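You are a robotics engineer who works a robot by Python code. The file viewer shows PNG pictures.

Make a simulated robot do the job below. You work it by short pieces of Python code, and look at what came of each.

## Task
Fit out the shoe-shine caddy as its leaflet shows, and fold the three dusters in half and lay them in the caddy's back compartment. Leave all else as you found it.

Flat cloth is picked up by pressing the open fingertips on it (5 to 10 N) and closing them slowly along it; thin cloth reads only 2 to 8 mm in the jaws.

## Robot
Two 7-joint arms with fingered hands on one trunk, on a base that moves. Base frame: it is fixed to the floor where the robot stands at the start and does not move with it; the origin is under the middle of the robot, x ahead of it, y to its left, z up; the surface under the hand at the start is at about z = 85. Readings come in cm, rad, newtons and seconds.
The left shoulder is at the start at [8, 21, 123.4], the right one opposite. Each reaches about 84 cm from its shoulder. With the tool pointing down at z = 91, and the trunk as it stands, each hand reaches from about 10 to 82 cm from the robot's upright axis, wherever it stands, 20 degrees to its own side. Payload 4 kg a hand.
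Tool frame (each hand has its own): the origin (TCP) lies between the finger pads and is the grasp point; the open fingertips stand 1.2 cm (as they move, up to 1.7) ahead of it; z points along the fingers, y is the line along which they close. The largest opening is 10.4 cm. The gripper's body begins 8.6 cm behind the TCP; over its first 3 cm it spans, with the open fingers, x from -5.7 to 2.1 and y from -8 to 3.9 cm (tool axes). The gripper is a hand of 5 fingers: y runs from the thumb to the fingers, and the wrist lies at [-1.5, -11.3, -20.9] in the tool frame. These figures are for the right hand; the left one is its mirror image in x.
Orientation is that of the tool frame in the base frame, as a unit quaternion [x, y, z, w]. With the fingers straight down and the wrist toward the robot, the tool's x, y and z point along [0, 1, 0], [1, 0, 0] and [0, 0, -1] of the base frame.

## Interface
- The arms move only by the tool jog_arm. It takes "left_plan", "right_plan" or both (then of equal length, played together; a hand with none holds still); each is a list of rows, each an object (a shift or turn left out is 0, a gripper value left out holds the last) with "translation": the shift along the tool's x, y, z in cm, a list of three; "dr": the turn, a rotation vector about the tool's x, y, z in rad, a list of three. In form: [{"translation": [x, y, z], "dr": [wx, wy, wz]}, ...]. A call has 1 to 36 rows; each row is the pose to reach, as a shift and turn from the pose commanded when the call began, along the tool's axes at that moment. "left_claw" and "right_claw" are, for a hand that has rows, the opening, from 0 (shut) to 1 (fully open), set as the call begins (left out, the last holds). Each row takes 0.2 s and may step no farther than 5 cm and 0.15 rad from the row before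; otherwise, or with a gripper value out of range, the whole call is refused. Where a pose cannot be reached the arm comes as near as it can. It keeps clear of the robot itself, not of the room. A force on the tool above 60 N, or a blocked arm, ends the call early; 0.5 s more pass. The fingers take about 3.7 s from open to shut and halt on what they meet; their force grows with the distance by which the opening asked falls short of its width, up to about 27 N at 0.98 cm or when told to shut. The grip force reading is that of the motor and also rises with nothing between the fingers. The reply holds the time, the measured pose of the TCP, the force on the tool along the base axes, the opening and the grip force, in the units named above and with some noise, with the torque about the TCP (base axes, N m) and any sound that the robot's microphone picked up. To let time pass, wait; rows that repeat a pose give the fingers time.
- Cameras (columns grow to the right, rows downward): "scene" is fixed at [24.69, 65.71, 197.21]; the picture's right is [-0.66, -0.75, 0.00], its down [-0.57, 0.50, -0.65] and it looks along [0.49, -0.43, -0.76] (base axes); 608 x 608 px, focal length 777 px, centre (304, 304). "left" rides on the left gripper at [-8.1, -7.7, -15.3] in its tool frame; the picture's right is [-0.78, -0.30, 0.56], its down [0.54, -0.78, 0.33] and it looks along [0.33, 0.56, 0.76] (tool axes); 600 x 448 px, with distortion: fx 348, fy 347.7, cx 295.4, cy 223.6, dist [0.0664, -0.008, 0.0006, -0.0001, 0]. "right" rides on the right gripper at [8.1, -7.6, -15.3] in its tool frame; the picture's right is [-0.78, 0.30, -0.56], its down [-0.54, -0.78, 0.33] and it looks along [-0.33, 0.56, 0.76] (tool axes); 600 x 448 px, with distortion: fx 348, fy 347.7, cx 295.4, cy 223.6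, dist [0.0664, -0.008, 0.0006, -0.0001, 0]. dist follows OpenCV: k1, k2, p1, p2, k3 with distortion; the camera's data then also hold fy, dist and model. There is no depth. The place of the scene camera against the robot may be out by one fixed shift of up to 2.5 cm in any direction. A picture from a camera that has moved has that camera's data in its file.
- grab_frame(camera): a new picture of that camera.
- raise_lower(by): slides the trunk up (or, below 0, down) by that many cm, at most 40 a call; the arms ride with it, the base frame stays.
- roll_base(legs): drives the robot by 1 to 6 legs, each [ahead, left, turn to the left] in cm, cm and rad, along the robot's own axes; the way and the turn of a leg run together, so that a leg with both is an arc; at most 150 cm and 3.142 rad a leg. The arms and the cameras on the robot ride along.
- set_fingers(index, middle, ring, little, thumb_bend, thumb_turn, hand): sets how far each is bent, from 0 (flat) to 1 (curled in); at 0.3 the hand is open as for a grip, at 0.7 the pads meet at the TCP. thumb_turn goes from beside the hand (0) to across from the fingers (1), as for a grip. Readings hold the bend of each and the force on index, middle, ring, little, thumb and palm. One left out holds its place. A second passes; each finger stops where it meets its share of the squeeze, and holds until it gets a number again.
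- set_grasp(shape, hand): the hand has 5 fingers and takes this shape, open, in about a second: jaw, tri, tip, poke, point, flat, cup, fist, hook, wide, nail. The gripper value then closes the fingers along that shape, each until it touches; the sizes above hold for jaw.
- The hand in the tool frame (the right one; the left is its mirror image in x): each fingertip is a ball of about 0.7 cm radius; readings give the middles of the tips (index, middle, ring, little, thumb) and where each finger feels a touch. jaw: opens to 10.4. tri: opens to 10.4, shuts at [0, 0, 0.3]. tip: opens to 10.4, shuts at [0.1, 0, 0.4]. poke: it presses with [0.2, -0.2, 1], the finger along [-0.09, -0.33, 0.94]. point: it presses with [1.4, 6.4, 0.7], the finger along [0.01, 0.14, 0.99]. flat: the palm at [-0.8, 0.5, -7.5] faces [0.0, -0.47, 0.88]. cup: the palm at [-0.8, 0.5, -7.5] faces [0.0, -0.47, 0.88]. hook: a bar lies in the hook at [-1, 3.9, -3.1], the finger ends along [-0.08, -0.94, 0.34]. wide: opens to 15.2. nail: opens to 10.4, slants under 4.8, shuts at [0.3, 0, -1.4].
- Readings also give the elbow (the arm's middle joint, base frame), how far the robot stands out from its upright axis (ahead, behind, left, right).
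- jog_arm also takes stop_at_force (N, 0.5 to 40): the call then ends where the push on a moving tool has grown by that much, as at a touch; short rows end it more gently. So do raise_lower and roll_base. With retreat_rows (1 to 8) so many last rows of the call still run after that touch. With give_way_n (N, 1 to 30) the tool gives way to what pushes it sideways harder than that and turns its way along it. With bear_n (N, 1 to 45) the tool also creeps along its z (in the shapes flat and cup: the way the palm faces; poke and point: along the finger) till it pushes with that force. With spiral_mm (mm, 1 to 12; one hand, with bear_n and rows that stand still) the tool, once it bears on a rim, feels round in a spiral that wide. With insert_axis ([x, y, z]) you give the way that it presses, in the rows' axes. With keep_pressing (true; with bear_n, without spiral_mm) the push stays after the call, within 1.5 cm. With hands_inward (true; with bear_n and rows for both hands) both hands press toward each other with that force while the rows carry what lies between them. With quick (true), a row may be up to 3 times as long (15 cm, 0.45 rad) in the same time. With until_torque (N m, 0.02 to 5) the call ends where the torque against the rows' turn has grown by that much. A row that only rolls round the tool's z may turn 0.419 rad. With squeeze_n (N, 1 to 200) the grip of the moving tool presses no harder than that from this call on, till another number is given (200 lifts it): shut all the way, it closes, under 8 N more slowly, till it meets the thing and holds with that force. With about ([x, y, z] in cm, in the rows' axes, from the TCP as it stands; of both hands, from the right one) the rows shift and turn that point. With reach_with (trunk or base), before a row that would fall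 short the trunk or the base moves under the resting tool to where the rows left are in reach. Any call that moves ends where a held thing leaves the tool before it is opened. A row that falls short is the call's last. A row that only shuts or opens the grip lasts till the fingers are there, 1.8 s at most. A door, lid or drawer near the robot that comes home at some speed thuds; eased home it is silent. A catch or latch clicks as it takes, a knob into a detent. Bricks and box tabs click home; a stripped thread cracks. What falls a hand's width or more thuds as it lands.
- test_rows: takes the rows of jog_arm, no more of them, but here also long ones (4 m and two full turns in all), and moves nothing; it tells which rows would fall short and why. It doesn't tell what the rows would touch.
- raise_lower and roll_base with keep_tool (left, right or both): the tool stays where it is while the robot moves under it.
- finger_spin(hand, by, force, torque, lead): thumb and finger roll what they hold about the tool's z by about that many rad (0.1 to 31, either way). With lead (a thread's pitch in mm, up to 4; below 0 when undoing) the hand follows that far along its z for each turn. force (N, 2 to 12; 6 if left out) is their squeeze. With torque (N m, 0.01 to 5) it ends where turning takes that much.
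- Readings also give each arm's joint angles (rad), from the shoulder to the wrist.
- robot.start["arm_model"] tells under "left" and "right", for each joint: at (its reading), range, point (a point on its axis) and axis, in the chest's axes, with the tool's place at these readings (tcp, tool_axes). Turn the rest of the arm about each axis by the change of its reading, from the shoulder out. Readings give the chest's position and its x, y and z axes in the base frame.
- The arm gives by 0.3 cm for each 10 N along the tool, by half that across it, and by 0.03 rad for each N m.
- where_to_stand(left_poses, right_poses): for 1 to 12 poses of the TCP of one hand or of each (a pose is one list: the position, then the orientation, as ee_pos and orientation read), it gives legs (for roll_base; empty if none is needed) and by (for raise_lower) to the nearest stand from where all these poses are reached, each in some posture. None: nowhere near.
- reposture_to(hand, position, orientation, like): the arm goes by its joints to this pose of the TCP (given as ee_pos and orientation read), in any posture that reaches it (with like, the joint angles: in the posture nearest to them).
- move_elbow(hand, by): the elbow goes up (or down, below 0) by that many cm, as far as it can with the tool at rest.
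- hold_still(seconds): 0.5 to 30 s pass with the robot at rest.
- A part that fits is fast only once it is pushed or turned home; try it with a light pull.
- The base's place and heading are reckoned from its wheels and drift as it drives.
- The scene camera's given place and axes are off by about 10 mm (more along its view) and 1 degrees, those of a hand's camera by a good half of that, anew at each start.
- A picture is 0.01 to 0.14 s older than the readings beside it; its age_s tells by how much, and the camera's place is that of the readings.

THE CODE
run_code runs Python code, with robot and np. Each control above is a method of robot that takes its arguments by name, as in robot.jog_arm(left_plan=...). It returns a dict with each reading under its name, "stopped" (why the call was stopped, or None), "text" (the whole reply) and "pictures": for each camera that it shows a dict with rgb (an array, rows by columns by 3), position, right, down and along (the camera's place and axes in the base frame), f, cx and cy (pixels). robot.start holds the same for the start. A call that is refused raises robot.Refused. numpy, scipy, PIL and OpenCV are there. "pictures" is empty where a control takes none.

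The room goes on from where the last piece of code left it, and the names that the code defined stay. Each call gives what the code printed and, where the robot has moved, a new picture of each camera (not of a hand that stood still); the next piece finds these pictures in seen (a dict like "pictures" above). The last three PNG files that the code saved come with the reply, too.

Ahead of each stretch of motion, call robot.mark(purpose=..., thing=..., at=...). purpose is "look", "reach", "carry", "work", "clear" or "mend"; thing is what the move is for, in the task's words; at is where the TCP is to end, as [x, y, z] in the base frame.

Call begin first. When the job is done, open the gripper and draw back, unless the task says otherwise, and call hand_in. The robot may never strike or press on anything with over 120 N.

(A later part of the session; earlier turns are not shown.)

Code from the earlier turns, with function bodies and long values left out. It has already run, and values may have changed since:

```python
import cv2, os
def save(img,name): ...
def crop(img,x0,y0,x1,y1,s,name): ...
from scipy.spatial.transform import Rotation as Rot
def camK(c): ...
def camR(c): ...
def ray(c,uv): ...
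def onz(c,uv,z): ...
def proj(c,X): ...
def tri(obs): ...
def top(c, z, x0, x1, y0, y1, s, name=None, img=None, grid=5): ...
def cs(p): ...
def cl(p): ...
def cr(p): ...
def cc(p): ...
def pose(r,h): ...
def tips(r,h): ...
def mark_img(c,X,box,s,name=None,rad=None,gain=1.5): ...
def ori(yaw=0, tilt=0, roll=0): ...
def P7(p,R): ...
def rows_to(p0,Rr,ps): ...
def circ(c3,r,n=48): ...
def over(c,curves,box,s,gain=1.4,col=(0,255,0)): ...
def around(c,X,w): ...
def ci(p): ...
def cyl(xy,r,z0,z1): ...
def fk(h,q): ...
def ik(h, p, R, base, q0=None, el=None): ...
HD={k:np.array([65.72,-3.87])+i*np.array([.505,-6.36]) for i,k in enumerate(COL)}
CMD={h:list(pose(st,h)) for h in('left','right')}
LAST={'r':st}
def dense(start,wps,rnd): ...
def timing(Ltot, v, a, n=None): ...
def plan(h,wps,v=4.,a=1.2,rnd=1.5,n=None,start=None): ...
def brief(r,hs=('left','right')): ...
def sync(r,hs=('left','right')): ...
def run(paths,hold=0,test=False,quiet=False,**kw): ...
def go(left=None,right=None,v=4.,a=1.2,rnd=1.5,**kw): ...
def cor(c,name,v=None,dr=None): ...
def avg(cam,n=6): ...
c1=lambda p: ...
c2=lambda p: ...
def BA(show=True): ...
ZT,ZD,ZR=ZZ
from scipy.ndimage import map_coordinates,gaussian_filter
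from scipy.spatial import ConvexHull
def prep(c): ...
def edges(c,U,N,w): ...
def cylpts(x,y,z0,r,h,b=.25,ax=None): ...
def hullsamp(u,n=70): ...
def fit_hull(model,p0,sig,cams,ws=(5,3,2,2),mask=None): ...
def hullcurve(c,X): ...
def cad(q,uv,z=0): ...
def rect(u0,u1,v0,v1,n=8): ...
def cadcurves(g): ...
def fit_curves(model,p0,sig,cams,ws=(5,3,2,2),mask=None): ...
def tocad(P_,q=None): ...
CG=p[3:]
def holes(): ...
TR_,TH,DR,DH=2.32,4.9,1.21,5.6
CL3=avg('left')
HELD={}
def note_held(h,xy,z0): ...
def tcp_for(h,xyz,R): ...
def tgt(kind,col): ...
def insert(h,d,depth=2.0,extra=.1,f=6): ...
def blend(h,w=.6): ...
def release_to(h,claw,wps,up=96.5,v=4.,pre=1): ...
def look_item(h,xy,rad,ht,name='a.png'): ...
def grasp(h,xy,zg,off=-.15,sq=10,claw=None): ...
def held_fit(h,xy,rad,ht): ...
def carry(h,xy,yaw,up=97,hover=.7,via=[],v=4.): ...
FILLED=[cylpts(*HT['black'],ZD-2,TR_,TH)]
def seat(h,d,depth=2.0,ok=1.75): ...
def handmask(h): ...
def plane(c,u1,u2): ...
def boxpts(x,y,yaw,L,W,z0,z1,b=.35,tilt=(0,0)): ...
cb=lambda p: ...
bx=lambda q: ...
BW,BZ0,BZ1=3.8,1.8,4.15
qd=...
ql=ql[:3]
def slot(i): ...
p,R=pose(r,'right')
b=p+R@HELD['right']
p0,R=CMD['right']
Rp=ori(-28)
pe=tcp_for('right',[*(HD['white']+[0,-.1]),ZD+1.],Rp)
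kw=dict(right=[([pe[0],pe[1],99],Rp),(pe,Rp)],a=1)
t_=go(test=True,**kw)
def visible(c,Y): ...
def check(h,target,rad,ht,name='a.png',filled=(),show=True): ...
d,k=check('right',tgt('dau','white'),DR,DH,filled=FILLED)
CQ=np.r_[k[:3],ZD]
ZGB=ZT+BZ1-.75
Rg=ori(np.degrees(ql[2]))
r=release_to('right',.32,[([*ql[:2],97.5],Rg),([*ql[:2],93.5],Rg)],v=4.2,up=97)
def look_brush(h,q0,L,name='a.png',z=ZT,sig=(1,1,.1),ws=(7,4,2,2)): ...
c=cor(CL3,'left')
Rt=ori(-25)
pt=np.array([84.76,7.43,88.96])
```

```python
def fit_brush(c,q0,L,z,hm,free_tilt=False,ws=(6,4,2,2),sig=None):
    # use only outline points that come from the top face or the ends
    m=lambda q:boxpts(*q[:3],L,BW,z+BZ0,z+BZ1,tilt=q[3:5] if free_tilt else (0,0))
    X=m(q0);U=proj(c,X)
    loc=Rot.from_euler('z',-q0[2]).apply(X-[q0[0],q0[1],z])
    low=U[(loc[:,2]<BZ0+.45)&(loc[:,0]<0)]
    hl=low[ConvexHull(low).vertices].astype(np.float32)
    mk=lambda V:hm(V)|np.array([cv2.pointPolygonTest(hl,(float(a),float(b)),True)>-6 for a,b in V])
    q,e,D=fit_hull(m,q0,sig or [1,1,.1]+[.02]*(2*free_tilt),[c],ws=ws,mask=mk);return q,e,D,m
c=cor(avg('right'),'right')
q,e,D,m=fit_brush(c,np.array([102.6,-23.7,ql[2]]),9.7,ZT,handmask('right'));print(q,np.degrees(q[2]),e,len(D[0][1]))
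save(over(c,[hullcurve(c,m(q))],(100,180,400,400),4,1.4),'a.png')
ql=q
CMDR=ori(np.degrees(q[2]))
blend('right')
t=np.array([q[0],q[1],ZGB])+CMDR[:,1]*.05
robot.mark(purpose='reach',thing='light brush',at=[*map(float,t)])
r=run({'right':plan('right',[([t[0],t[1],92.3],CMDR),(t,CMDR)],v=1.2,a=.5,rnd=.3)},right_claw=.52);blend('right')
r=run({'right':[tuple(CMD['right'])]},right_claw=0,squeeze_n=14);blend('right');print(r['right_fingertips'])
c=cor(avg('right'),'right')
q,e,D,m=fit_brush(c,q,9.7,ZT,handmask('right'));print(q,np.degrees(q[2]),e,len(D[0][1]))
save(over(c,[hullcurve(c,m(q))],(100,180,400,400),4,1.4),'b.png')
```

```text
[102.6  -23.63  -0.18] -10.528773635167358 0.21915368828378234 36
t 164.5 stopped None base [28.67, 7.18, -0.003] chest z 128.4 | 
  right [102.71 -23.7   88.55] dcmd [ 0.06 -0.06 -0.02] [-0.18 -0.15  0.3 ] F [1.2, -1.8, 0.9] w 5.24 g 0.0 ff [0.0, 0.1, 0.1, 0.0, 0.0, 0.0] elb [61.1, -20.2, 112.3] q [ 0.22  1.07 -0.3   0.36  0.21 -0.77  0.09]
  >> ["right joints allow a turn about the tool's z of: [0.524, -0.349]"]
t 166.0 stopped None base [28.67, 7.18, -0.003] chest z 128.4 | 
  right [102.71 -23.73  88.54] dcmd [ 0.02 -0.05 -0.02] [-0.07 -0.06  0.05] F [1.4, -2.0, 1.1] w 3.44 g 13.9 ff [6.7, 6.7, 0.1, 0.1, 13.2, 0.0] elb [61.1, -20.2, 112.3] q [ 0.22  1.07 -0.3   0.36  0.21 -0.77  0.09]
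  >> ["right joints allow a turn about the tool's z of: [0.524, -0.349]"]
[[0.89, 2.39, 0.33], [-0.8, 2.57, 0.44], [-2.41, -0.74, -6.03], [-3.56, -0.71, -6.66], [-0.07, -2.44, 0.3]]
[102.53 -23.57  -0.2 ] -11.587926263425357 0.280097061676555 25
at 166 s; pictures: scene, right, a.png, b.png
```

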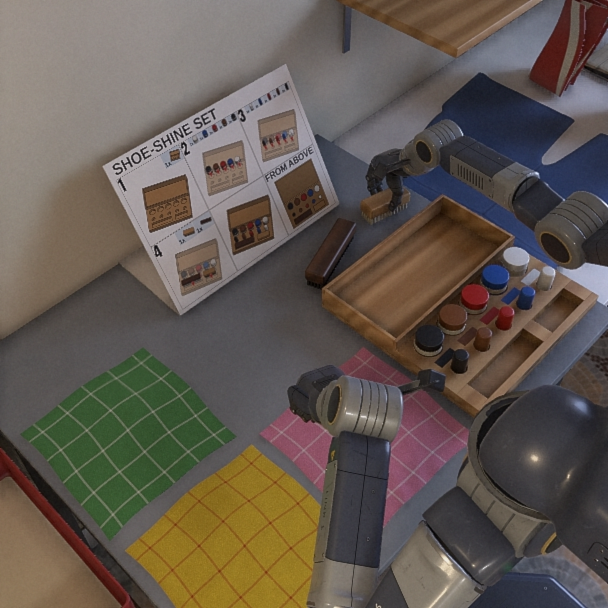

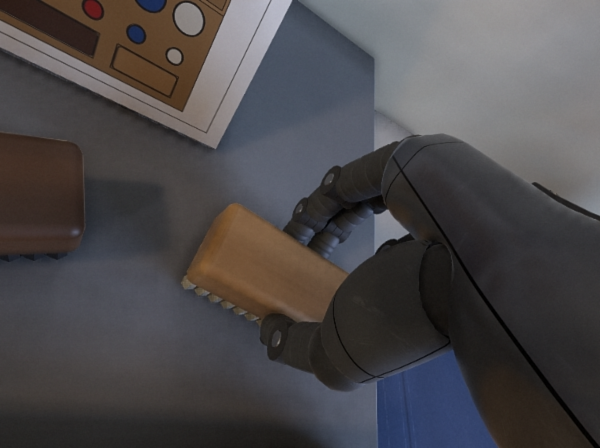

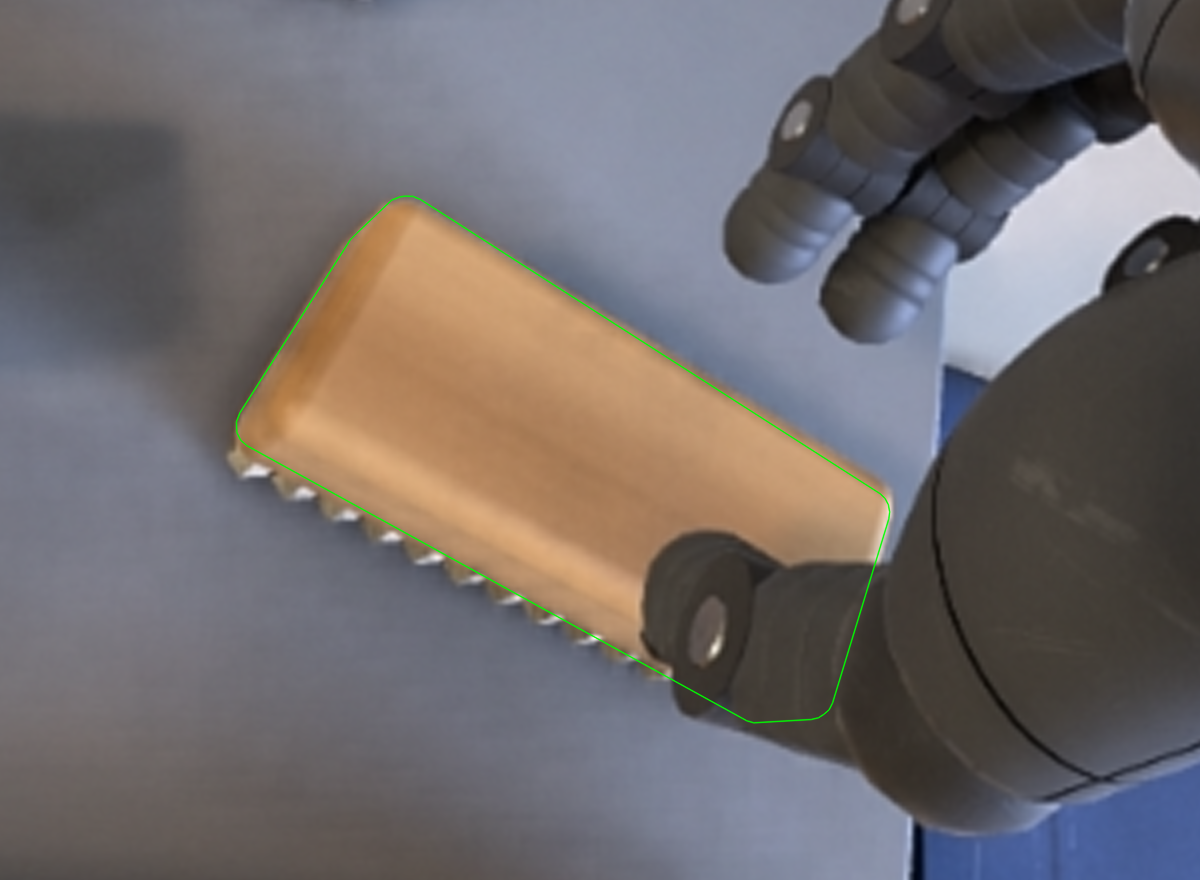

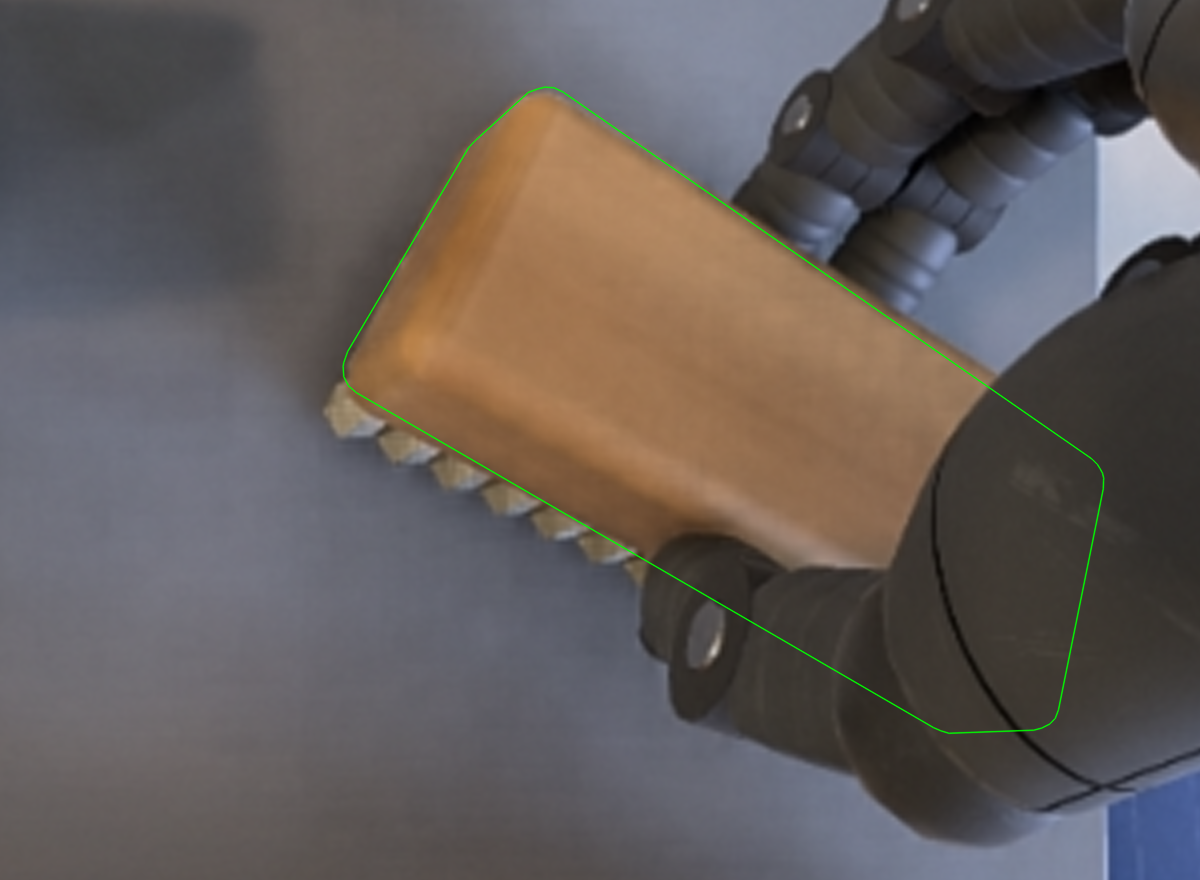

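```python
def chroma(c):
    o=dict(c);im=c['rgb'].astype(float);g=(im[...,0]-im[...,2])/(im.sum(2)+30)*600
    o['sm']=np.repeat(gaussian_filter(g,.6)[...,None],3,2);return o
CRb=c
q,e,D,m=fit_brush(chroma(c),np.array([102.6,-23.7,np.radians(-9)]),9.7,ZT,handmask('right'));print(q,np.degrees(q[2]),e,len(D[0][1]))
save(over(c,[hullcurve(c,m(q))],(100,180,400,400),4,1.4),'b.png')
def rect3(q,L,W,z):
    return Rot.from_euler('z',q[2]).apply(np.array([[1,1,0],[1,-1,0],[-1,-1,0],[-1,1,0],[1,1,0]])*[W/2,L/2,0])+[q[0],q[1],z]
def topov(c,z,x0,x1,y0,y1,s,curves,name=None,gain=1.4,grid=0):
    im=top(c,z,x0,x1,y0,y1,s,img=c['rgb']*gain,grid=grid)
    for X in curves:
        X=np.reshape(X,(-1,X.shape[-1]));u=np.c_[(y1-X[:,1])*s,(x1-X[:,0])*s];cv2.polylines(im,[np.int32(u*16)],False,(0,255,0),1,cv2.LINE_AA,4)
    if name: save(im,name)
    return im
topov(c,ZT+4.0,97,108,-31,-15,70,[rect3(q,9.7,BW,0)],'a.png');
```

```text
[102.55 -23.6   -0.19] -11.145934667118055 0.2625503668725173 26
at 166 s; pictures: b.png, a.png
```

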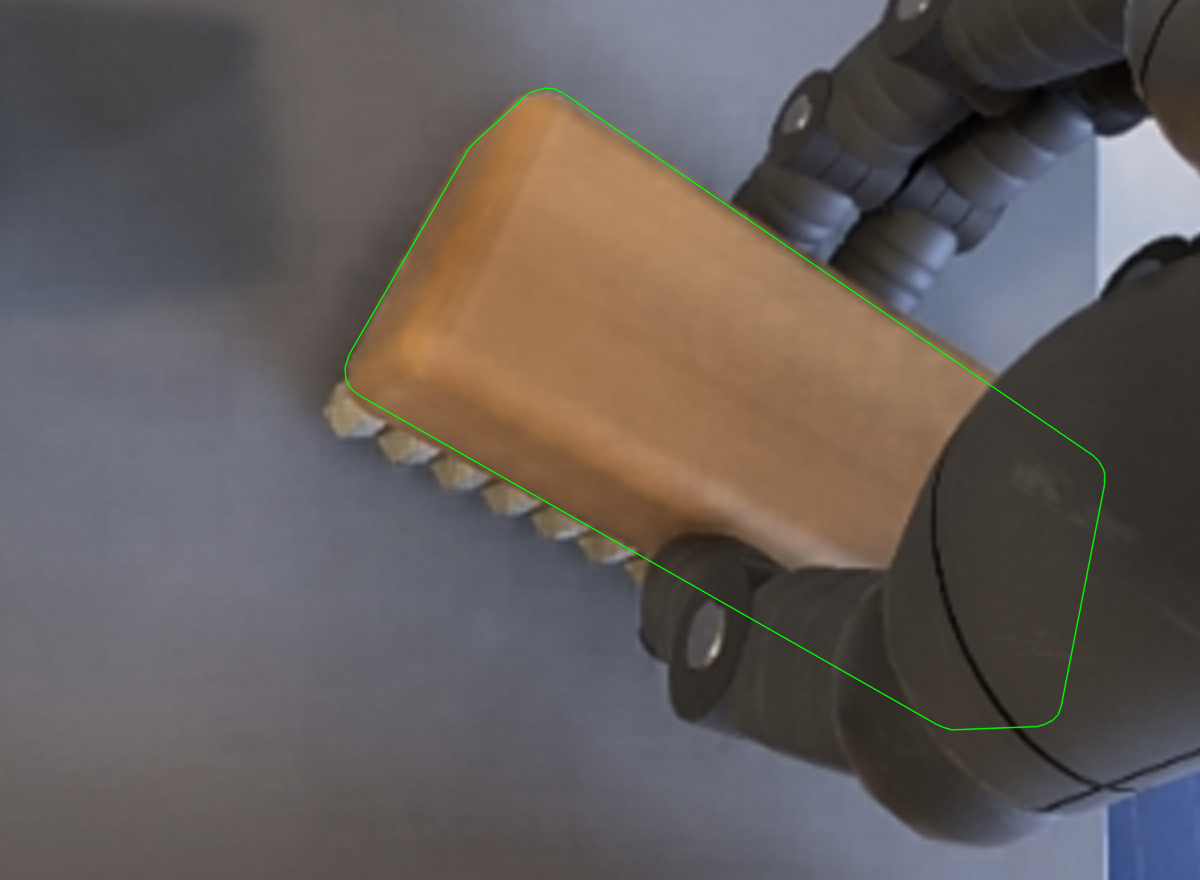

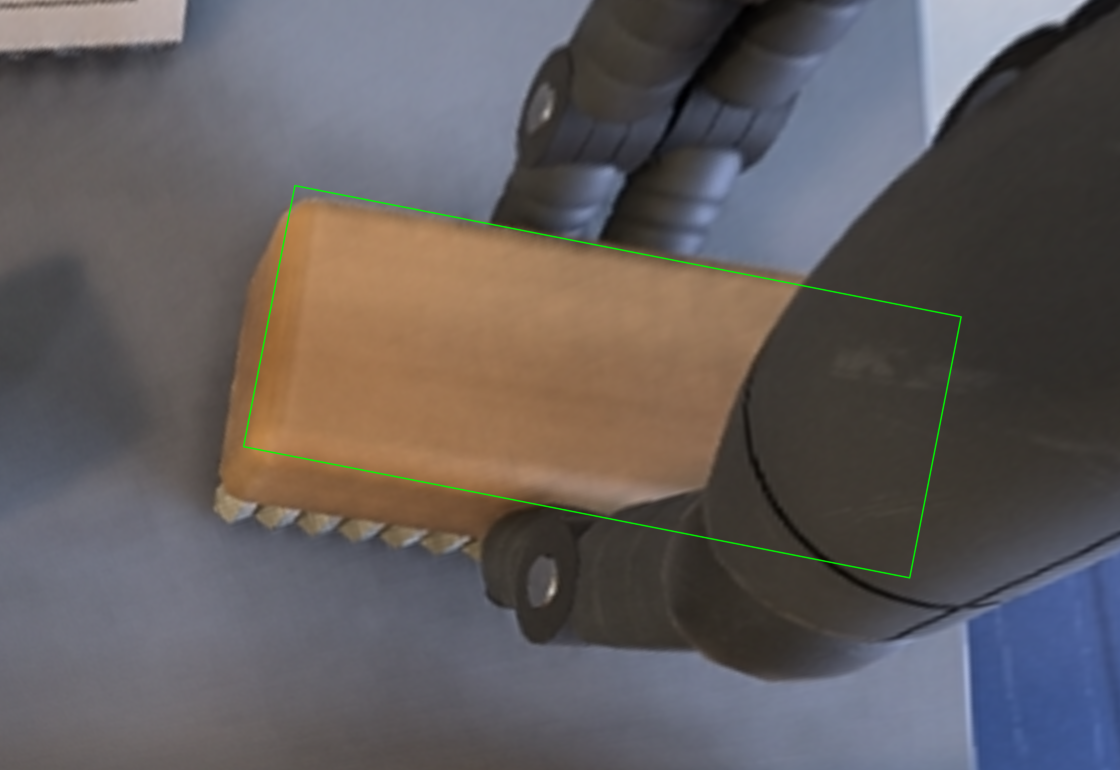

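```python
def blines(q,L,z,vis=(-2.3,None)):
    t=np.linspace(vis[0],L/2-.6,24);s=np.linspace(-1.4,1.4,10)
    A=np.c_[0*t+BW/2-.03,t,0*t+BZ1-.2];Bq=np.c_[s,0*s+L/2-.03,0*s+BZ0+.2]
    Rz=Rot.from_euler('z',q[2]);return [Rz.apply(X)+[q[0],q[1],z] for X in(A,Bq)]
q,e,D=fit_curves(lambda q:blines(q,9.7,ZT),[102.67,-23.7,np.radians(-8.6)],[1,1,.1],[chroma(CRb)],ws=(4,3,2));print(q,np.degrees(q[2]),e)
def tyaw(R): return np.arctan2(R[1,1],R[0,1])
note_held('right',q,ZT);BREL=q[2]-tyaw(pose(LAST['r'],'right')[1]);print(np.degrees(BREL))
SD=cad(CQ,slot(0))[0];SLt=cad(CQ,slot(1))[0]
robot.mark(purpose='carry',thing='light brush',at=[*map(float,SLt[:2]),89.3])
Rp=ori(np.degrees(CQ[2]-BREL));pe=tcp_for('right',[*SLt[:2],ZD+.7],Rp);p0,R=CMD['right']
kw=dict(right=[([p0[0],p0[1],97.5],R),([pe[0],pe[1],97.5],Rp),(pe,Rp)],a=1,rnd=1.2)
t_=go(test=True,**kw);assert 'every row' in t_['text']
r=go(**kw);blend('right')
def check_brush(L,i,vis,name='a.png'):
    h='right';c=cor(avg(h),h);p,R=pose(LAST['r'],h);b=p+R@HELD[h];hm=handmask(h);y0=tyaw(R)+BREL
    q,e,D=fit_curves(lambda q:blines(q,L,b[2],vis),[b[0],b[1],y0],[.3,.3,.02],[c],ws=(3,2,2))
    X=np.vstack([boxpts(*q,L,BW,b[2]+BZ0,b[2]+BZ1),boxpts(*q,L-.4,BW-.4,b[2],b[2]+BZ1,b=.1)])
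    hulls=[proj(c,hullcurve(c,Y)).astype(np.float32) for Y in [X]+FILLED if visible(c,Y)]
    mk=lambda U:hm(U)|np.array([any(cv2.pointPolygonTest(H_,(float(a),float(b_)),True)>-4 for H_ in hulls) for a,b_ in U])
    k,e2,D2=fit_curves(lambda k:[cad(k,x) for x in cadcurves(CG)],CQ,[.7,.7,.02,.1],[c],ws=(8,5,3,2,2),mask=mk)
    t=cad(k,slot(i))[0]
    print('brush',q[:2],np.degrees(q[2]),'expected',b,np.degrees(y0),'e',round(e,2),'| caddy',k[[0,1,3]],round(np.degrees(k[2]),2),'e',round(e2,2),'n',D2[0][3].sum())
    print('shift',t[:2]-q[:2],'turn',np.degrees(k[2]-q[2]))
    save(over(c,blines(q,L,b[2],vis)+[hullcurve(c,boxpts(*q,L,BW,b[2]+BZ0,b[2]+BZ1))]+[cad(k,x) for x in cadcurves(CG)],(0,0,450,448),2.6,1.3),name)
    return t[:2]-q[:2],k[2]-q[2],k
d,dy,k=check_brush(9.7,1,(-2.3,None))
```

```text
[102.66 -23.6   -0.16] -8.995843357694167 0.0843857608964078
held [ 0.13 -0.08  3.37]
1.3047884592557477
18 rows: every row is in reach
right fingertips at the last pose, as now bent (base frame): [[64.6, -25.3, 91.6], [64.8, -27.0, 91.6], [61.7, -28.9, 98.0], [61.7, -30.0, 98.6], [59.7, -26.5, 91.7]]
t 170.1 stopped None base [28.67, 7.18, -0.003] chest z 128.34 | 
  right [ 62.2  -26.35  92.08] dcmd [-0.09  0.15  0.08] [-0.01  0.32 -0.1 ] F [0.9, -0.7, 1.5] w 3.39 g 14.3 ff [6.6, 6.9, 0.0, 0.1, 13.3, 0.0] elb [32.5, -9.4, 98.9] q [ 0.9  -0.14 -0.1   2.13  0.45 -1.54 -0.76]
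  >> ["right joints allow a turn about the tool's z of: [1.745, -0.873]"]
brush [ 62.08 -26.26] 4.652987078486671 expected [ 62.1  -26.23  88.71] 4.221647093016459 e 0.05 | caddy [ 73.02 -16.14  87.87] 4.1 e 0.21 n 67
shift [ 0.03 -0.08] turn -0.5577407887309904
at 170 s; pictures: scene, right, a.png
```

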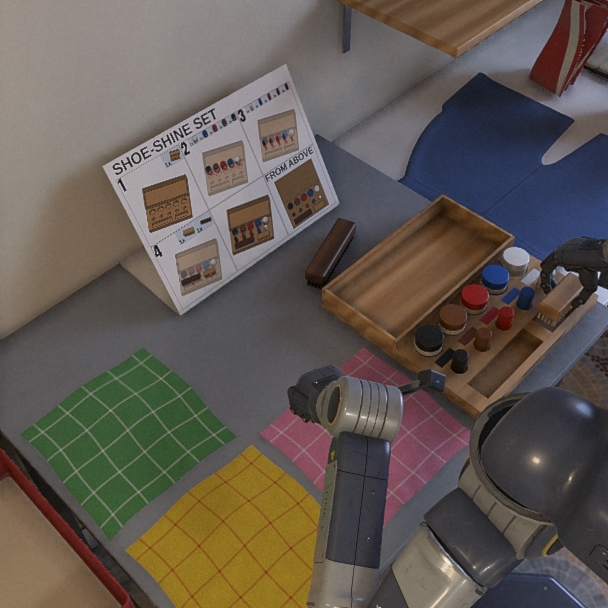

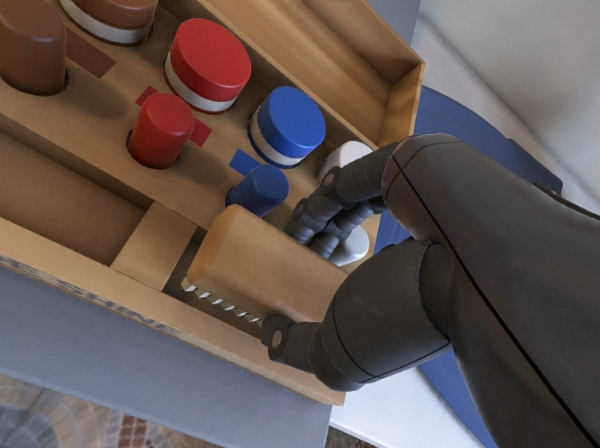

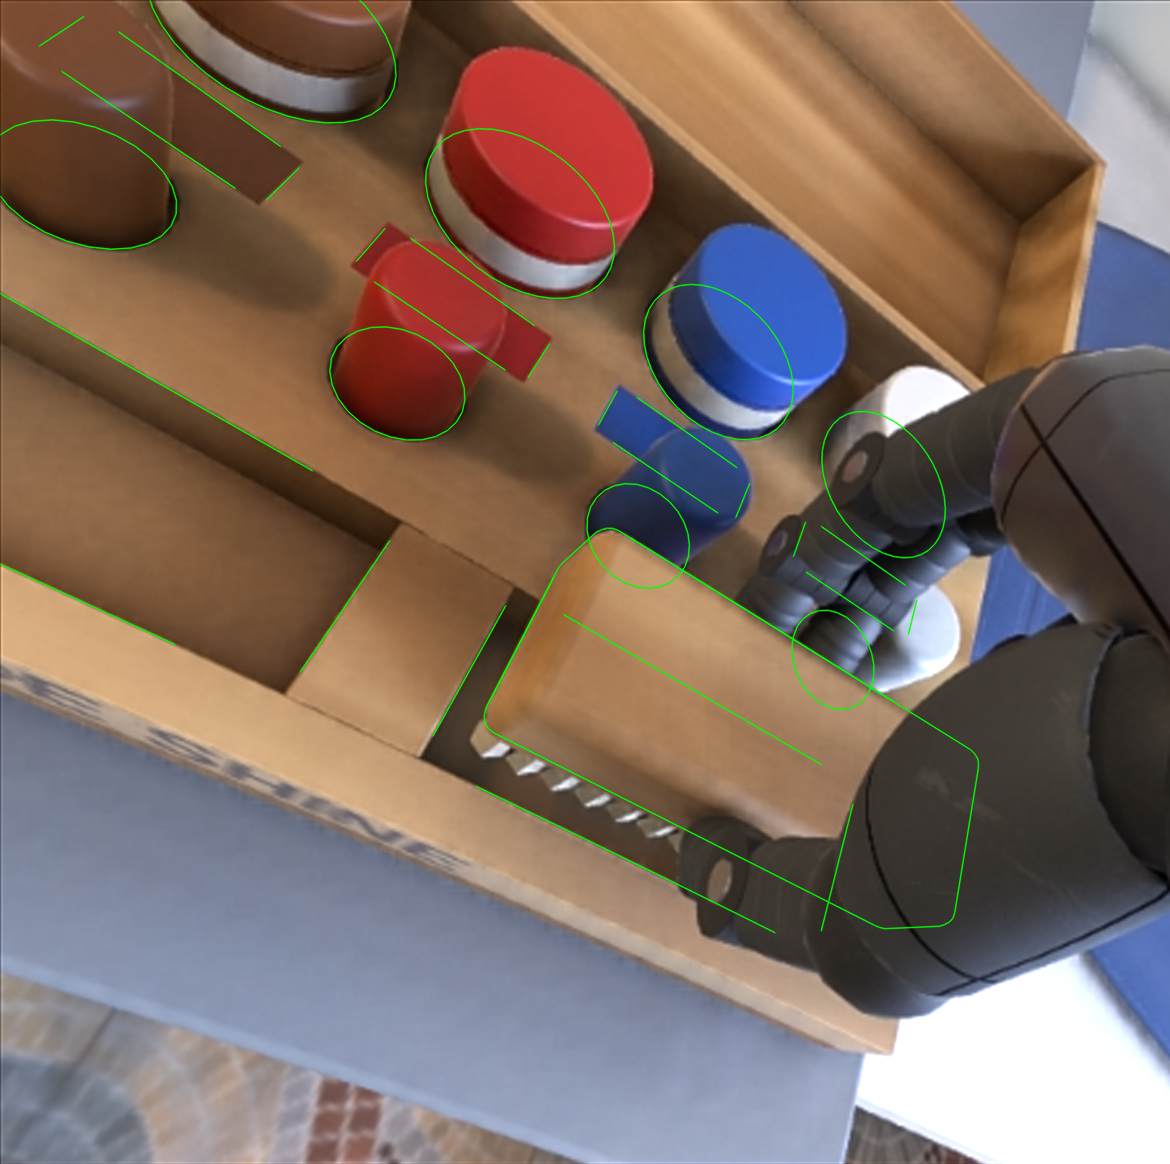

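```python
c=cor(avg('right',2),'right')
for u in [(0,340/2.6),(200/2.6,445/2.6),(385/2.6,545/2.6)]:
    print([(dd,round(float(tocad(onz(c,u,k[3]-dd),k)[0]),2)) for dd in (1.2,1.5,1.8,2.0)],CG[8])
def insert_b(h,d,dy,depth,f=6):
    p0,R=CMD[h];pm,Rm=pose(LAST['r'],h);zb=(pm+Rm@HELD[h])[2];dz=zb-(ZD-depth-.1)
    Rz=Rot.from_euler('z',dy).as_matrix();R2=Rz@R;sh=R@HELD[h]-R2@HELD[h]
    a=p0+sh+[d[0],d[1],-.25];b=p0+sh+[d[0],d[1],-dz];n=max(int(np.ceil((dz-.25)/.45)),2)
    r=run({h:[(a,R2)]+[(a+(b-a)*(i+1)/n,R2) for i in range(n)]},stop_at_force=f)
    pm,Rm=pose(r,h);dep=ZD-(pm+Rm@HELD[h])[2];print('depth',round(dep,2),r[h+'_fingertips']);return dep
```

```text
[(1.2, -9.73), (1.5, -9.59), (1.8, -9.46), (2.0, -9.37)] -9.477529391027307
[(1.2, -9.64), (1.5, -9.5), (1.8, -9.37), (2.0, -9.28)] -9.477529391027307
[(1.2, -9.59), (1.5, -9.45), (1.8, -9.32), (2.0, -9.22)] -9.477529391027307
at 170 s; pictures: none, as the robot has not moved
```

```python
CQ=np.r_[k[:3],ZD];holes()
dep=insert_b('right',[.03,-.05],np.radians(-.4),1.6)
```

```text
t 172.4 stopped None base [28.67, 7.18, -0.003] chest z 128.34 | 
  right [ 62.26 -26.4   89.58] dcmd [-0.    0.06  0.02] [-0.17  0.13 -0.29] F [-0.2, -1.0, 3.4] w 3.44 g 14.3 ff [6.9, 6.9, 0.0, 0.0, 14.3, 0.0] elb [31.6, -8.3, 99.2] q [ 0.89 -0.18 -0.1   2.08  0.45 -1.45 -0.8 ]
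  >> ["right joints allow a turn about the tool's z of: [1.745, -1.047]"]
depth 1.72 [[0.81, 2.37, 0.47], [-0.91, 2.42, 0.46], [-2.46, -0.38, -6.68], [-3.74, -0.69, -7.1], [-0.07, -2.44, 0.3]]
at 172 s; pictures: scene, right
```

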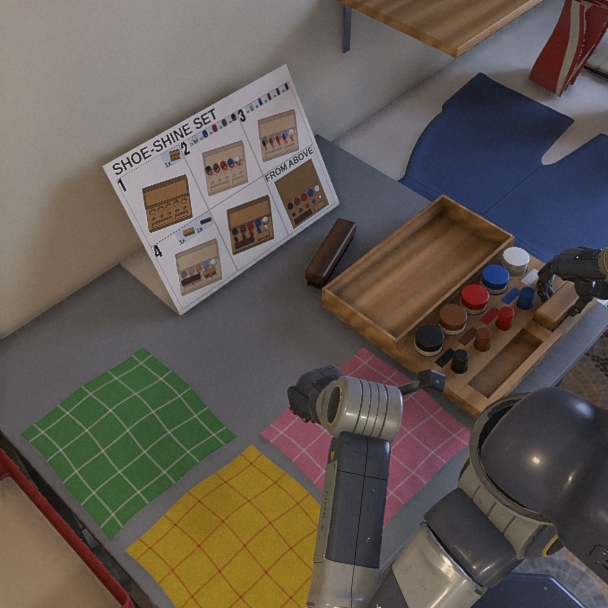

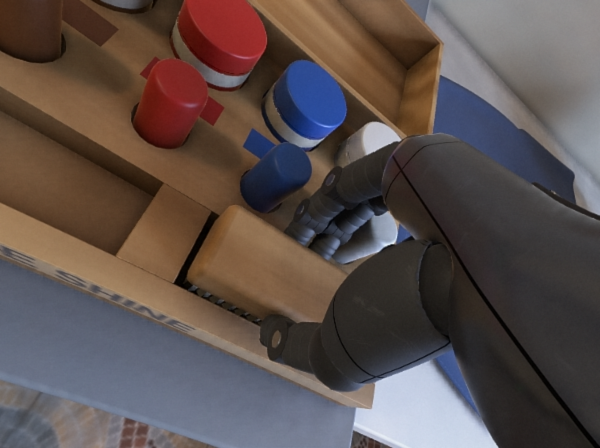

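```python
FILLED.append(boxpts(*SLt[:2],CQ[2],9.7,BW,ZD-1.7,ZD+2.4))
OFFB=3.1
def gpt(q): return np.array([q[0]+OFFB*np.sin(q[2]),q[1]-OFFB*np.cos(q[2])])
t=gpt(qd)
robot.mark(purpose='reach',thing='dark brush',at=[*map(float,t),float(ZGB)])
Rg=ori(np.degrees(qd[2]))
r=release_to('right',.45,[([*t,97],Rg),([*t,93.2],Rg)],v=4.2,up=96.5)
c=cor(avg('right'),'right')
q,e,D=fit_curves(lambda q:blines(q,15.7,ZT,(-7,None)),qd,[1,1,.1],[chroma(c)],ws=(8,5,3,2));print(q,np.degrees(q[2]),e,qd)
save(over(c,blines(q,15.7,ZT,(-7,None))+[hullcurve(c,boxpts(*q,15.7,BW,ZT+BZ0,ZT+BZ1))],(0,60,420,400),3,1.7),'b.png')
topov(c,ZT+4.0,92,108,-17,5,55,[rect3(q,15.7,BW,0)],'a.png',gain=1.8);
```

```text
t 177.3 stopped None base [28.67, 7.18, -0.003] chest z 128.34 | 
  right [101.07  -8.84  93.39] dcmd [0.07 0.13 0.19] [ 0.06  0.1  -0.14] F [-0.3, -0.6, 2.0] w 4.59 g 0.0 ff [0.0, 0.1, 0.0, 0.0, 0.0, 0.0] elb [61.3, -18.0, 111.8] q [ 0.12  1.05 -0.38  0.58  0.58 -0.99 -0.43]
  >> ["right joints allow a turn about the tool's z of: [1.396, -0.349]"]
[99.64 -6.01  0.41] 23.531085191523317 0.0305979019343377 [99.68 -6.16  0.44]
at 177 s; pictures: scene, right, b.png, a.png
```

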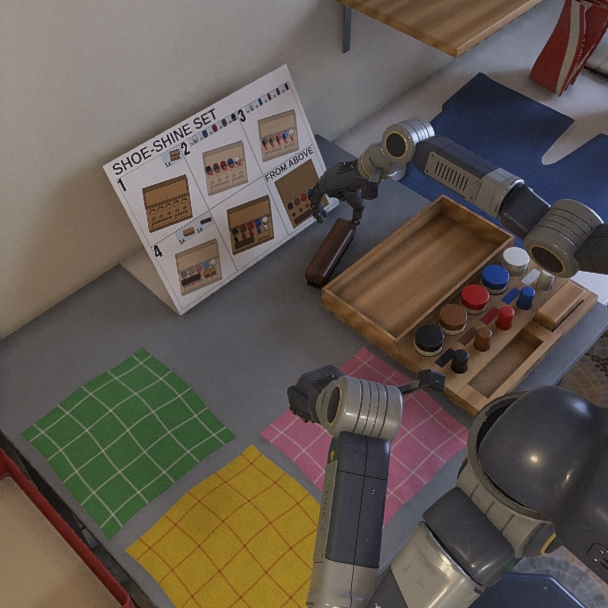

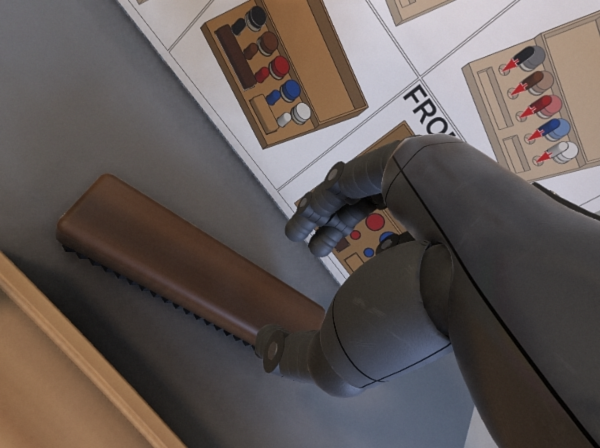

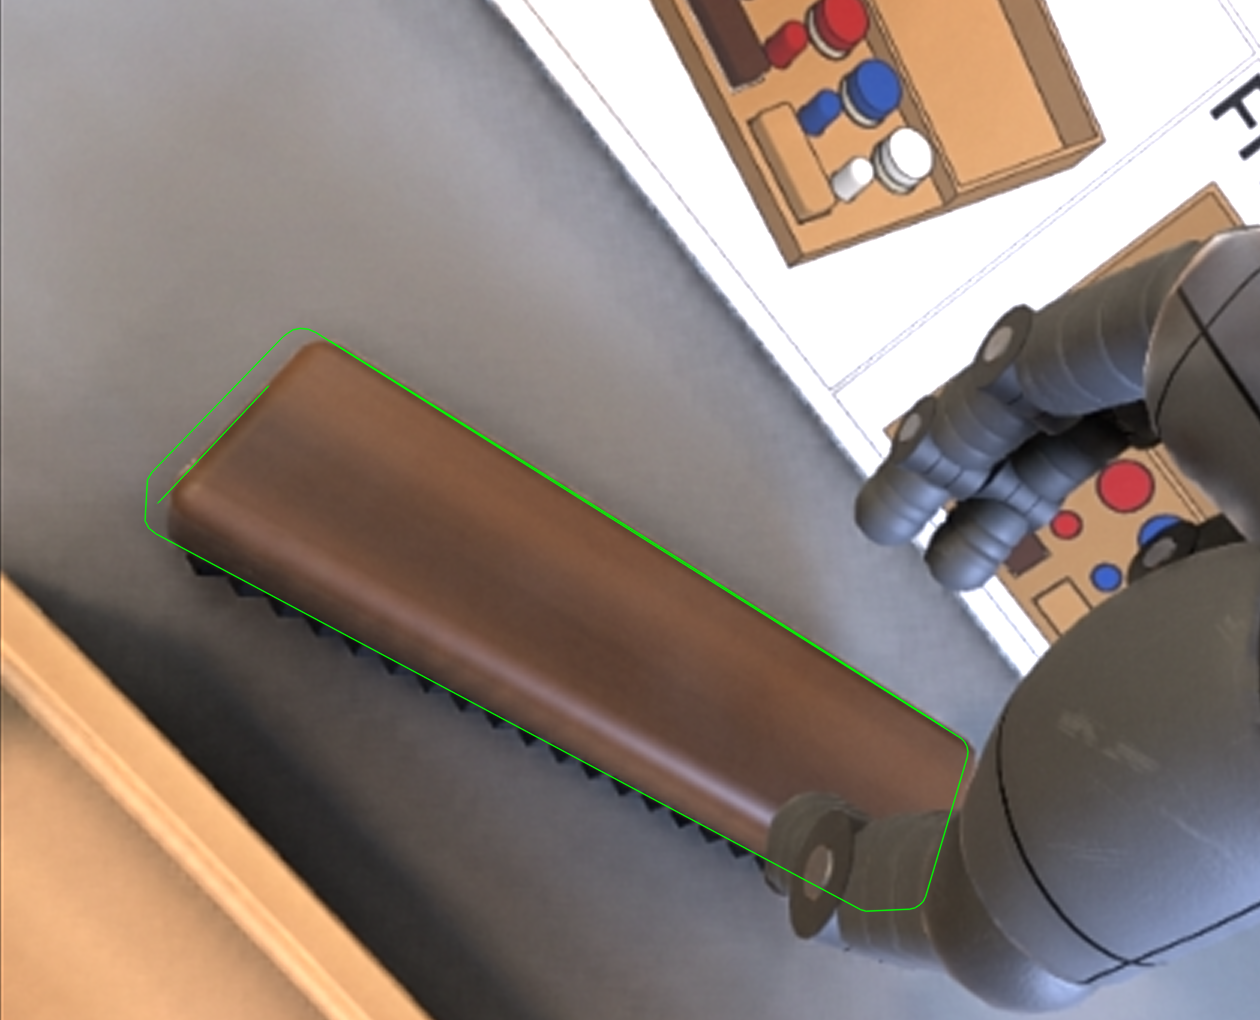

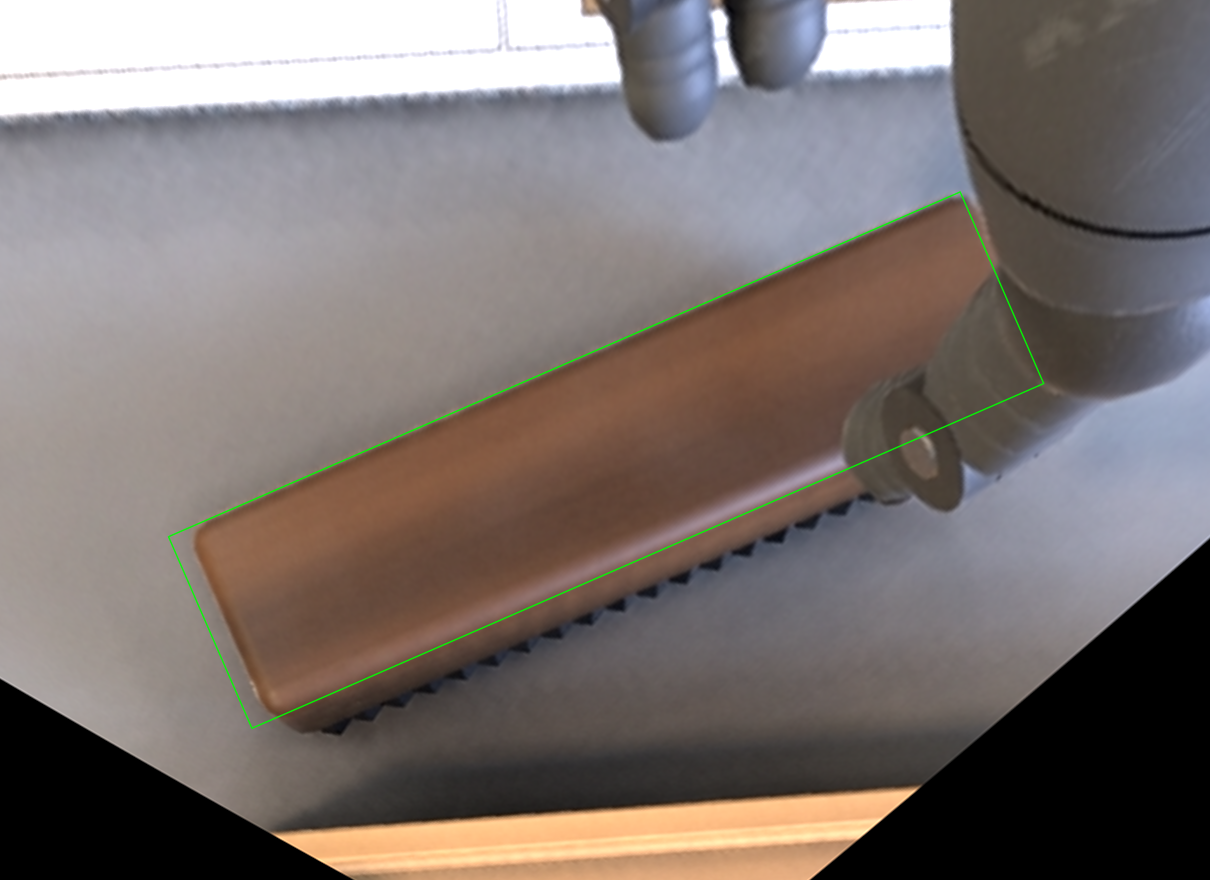

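```python
def blines(q,L,z,vis=(-2.3,None)):
    t=np.linspace(vis[0],L/2-.6,30);s=np.linspace(-1.4,1.4,10)
    A=np.c_[0*t+BW/2-.03,t,0*t+BZ1-.2];Bq=np.c_[s,0*s+L/2-.01,0*s+BZ1-.3]
    Rz=Rot.from_euler('z',q[2]);return [Rz.apply(X)+[q[0],q[1],z] for X in(A,Bq)]
LD=15.55
q,e,D=fit_curves(lambda q:blines(q,LD,ZT,(-7,None)),[99.75,-6.26,q[2]],[1,1,.1],[chroma(c)],ws=(4,3,2));print(q,np.degrees(q[2]),e)
Rg=ori(np.degrees(q[2]));t=np.array([*gpt(q),ZGB])+Rg[:,1]*.05
r=run({'right':plan('right',[([t[0],t[1],92.3],Rg),(t,Rg)],v=1.4,a=.6,rnd=.3)},right_claw=.52);blend('right')
r=run({'right':[tuple(CMD['right'])]},right_claw=0,squeeze_n=20);blend('right');print(r['right_fingertips'])
c=cor(avg('right'),'right')
q,e,D=fit_curves(lambda q:blines(q,LD,ZT,(-5,None)),q,[1,1,.1],[chroma(c)],ws=(6,4,3,2));print(q,np.degrees(q[2]),e)
save(over(c,blines(q,LD,ZT,(-5,None))+[hullcurve(c,boxpts(*q,LD,BW,ZT+BZ0,ZT+BZ1))],(0,30,420,400),3,1.7),'b.png')
note_held('right',q,ZT);BREL=q[2]-tyaw(pose(LAST['r'],'right')[1]);print(np.degrees(BREL))
SD=cad(CQ,slot(0))[0]
Rp=ori(np.degrees(CQ[2]-BREL));pe=tcp_for('right',[*SD[:2],ZD+.8],Rp);p0,R=CMD['right']
kw=dict(right=[([p0[0],p0[1],97.3],R),([pe[0],pe[1],97.3],Rp),(pe,Rp)],a=.9,v=3.6,rnd=1.2)
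t_=go(test=True,**kw);print(tocad(pe))
```

```text
[99.75 -6.26  0.41] 23.462011863498866 9.47389970900752e-06
t 179.5 stopped None base [28.67, 7.18, -0.003] chest z 128.34 | 
  right [101.02  -9.07  88.67] dcmd [-0.01  0.01  0.1 ] [ 0.   -0.    0.46] F [-1.5, -2.2, -0.4] w 5.26 g 0.0 ff [0.0, 0.0, 0.0, 0.0, 0.0, 0.1] elb [61.0, -17.3, 111.3] q [ 0.1   1.03 -0.36  0.45  0.6  -0.86 -0.48]
  >> ["right joints allow a turn about the tool's z of: [1.222, -0.175]"]
t 181.0 stopped None base [28.67, 7.18, -0.003] chest z 128.34 | 
  right [101.    -9.08  88.61] dcmd [-0.03 -0.01 -0.02] [ 0.   -0.    0.18] F [-0.8, -2.2, -0.3] w 3.39 g 19.7 ff [9.9, 9.1, 0.0, 0.0, 19.0, 0.1] elb [61.0, -17.3, 111.2] q [ 0.1   1.03 -0.36  0.45  0.6  -0.86 -0.48]
  >> ["right joints allow a turn about the tool's z of: [1.222, -0.175]"]
[[0.84, 2.45, 0.38], [-0.8, 2.38, 0.31], [-2.57, -0.64, -6.0], [-3.63, -0.81, -6.56], [0.01, -2.47, 0.34]]
[99.63 -6.32  0.41] 23.578291582663184 0.0069065966843428785
held [ 3.08 -0.14  3.44]
-0.3451391963014497
19 rows: every row is in reach
right fingertips at the last pose, as now bent (base frame): [[63.6, -12.4, 91.6], [63.8, -14.1, 91.7], [60.8, -16.0, 98.0], [60.7, -17.0, 98.6], [58.8, -13.7, 91.7]]
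[-11.45   3.36]
at 181 s; pictures: scene, right, b.png
```

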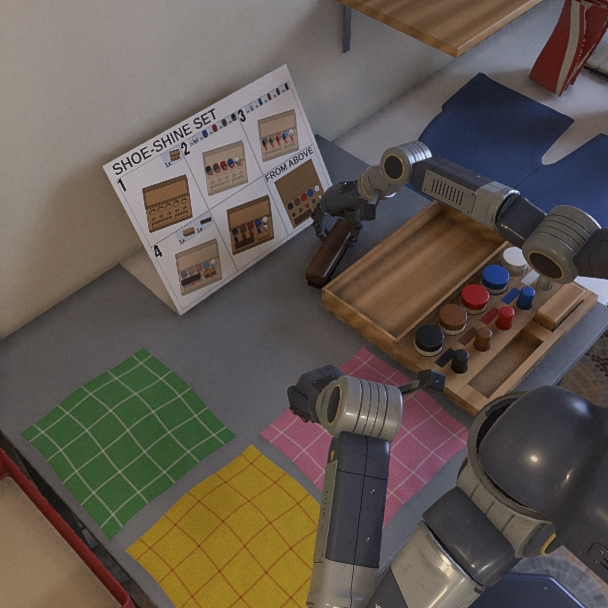

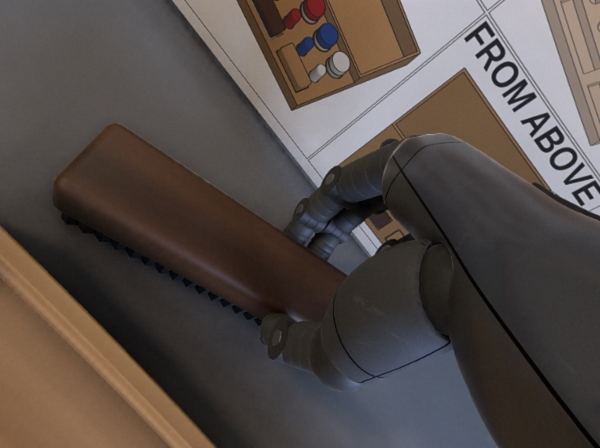

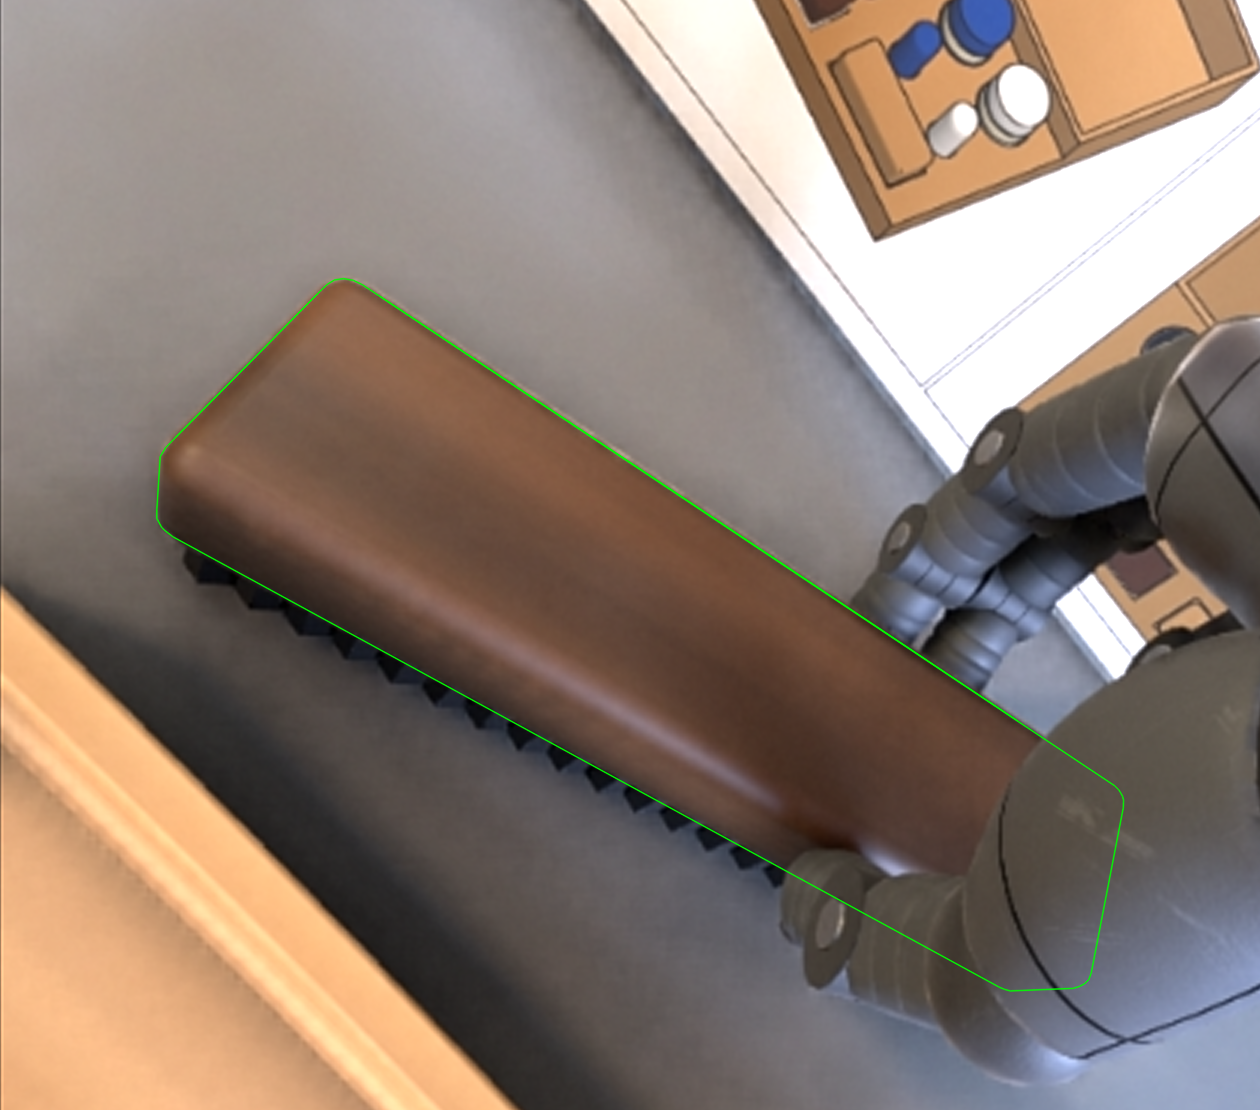

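```python
CRg=c;PG=pose(LAST['r'],'right')
robot.mark(purpose='carry',thing='dark brush',at=[float(pe[0]),float(pe[1]),89.6])
pe=tcp_for('right',[*SD[:2],ZD+1.4],Rp)
r=go(right=[([p0[0],p0[1],97.5],R),([pe[0],pe[1],97.5],Rp),(pe,Rp)],a=.9,v=3.6,rnd=1.2);blend('right');print(r['right_fingertips'])
d,dy,k=check_brush(LD,0,(-5,None))
```

```text
t 185.2 stopped None base [28.67, 7.18, -0.003] chest z 128.37 | 
  right [ 61.31 -13.48  92.67] dcmd [-0.04  0.13 -0.1 ] [-0.08 -0.08  0.02] F [0.5, 0.2, 2.0] w 3.25 g 20.0 ff [10.0, 9.5, 0.0, 0.0, 19.5, 0.0] elb [23.6, -7.2, 102.1] q [ 0.52 -0.45 -0.28  2.33  0.12 -1.29 -0.39]
  >> ["right joints allow a turn about the tool's z of: [0.0, -1.047]"]
[[0.83, 2.47, 0.44], [-0.87, 2.47, 0.38], [-2.47, -0.38, -6.51], [-3.7, -0.58, -7.13], [0.06, -2.51, 0.34]]
brush [ 60.96 -10.46] 4.1158669693796766 expected [ 60.94 -10.42  89.23] 4.113060646833213 e 0.24 | caddy [ 72.96 -16.    87.92] 4.12 e 0.01 n 31
shift [-0.04  0.06] turn 0.007939410835168302
at 185 s; pictures: scene, right, a.png
```

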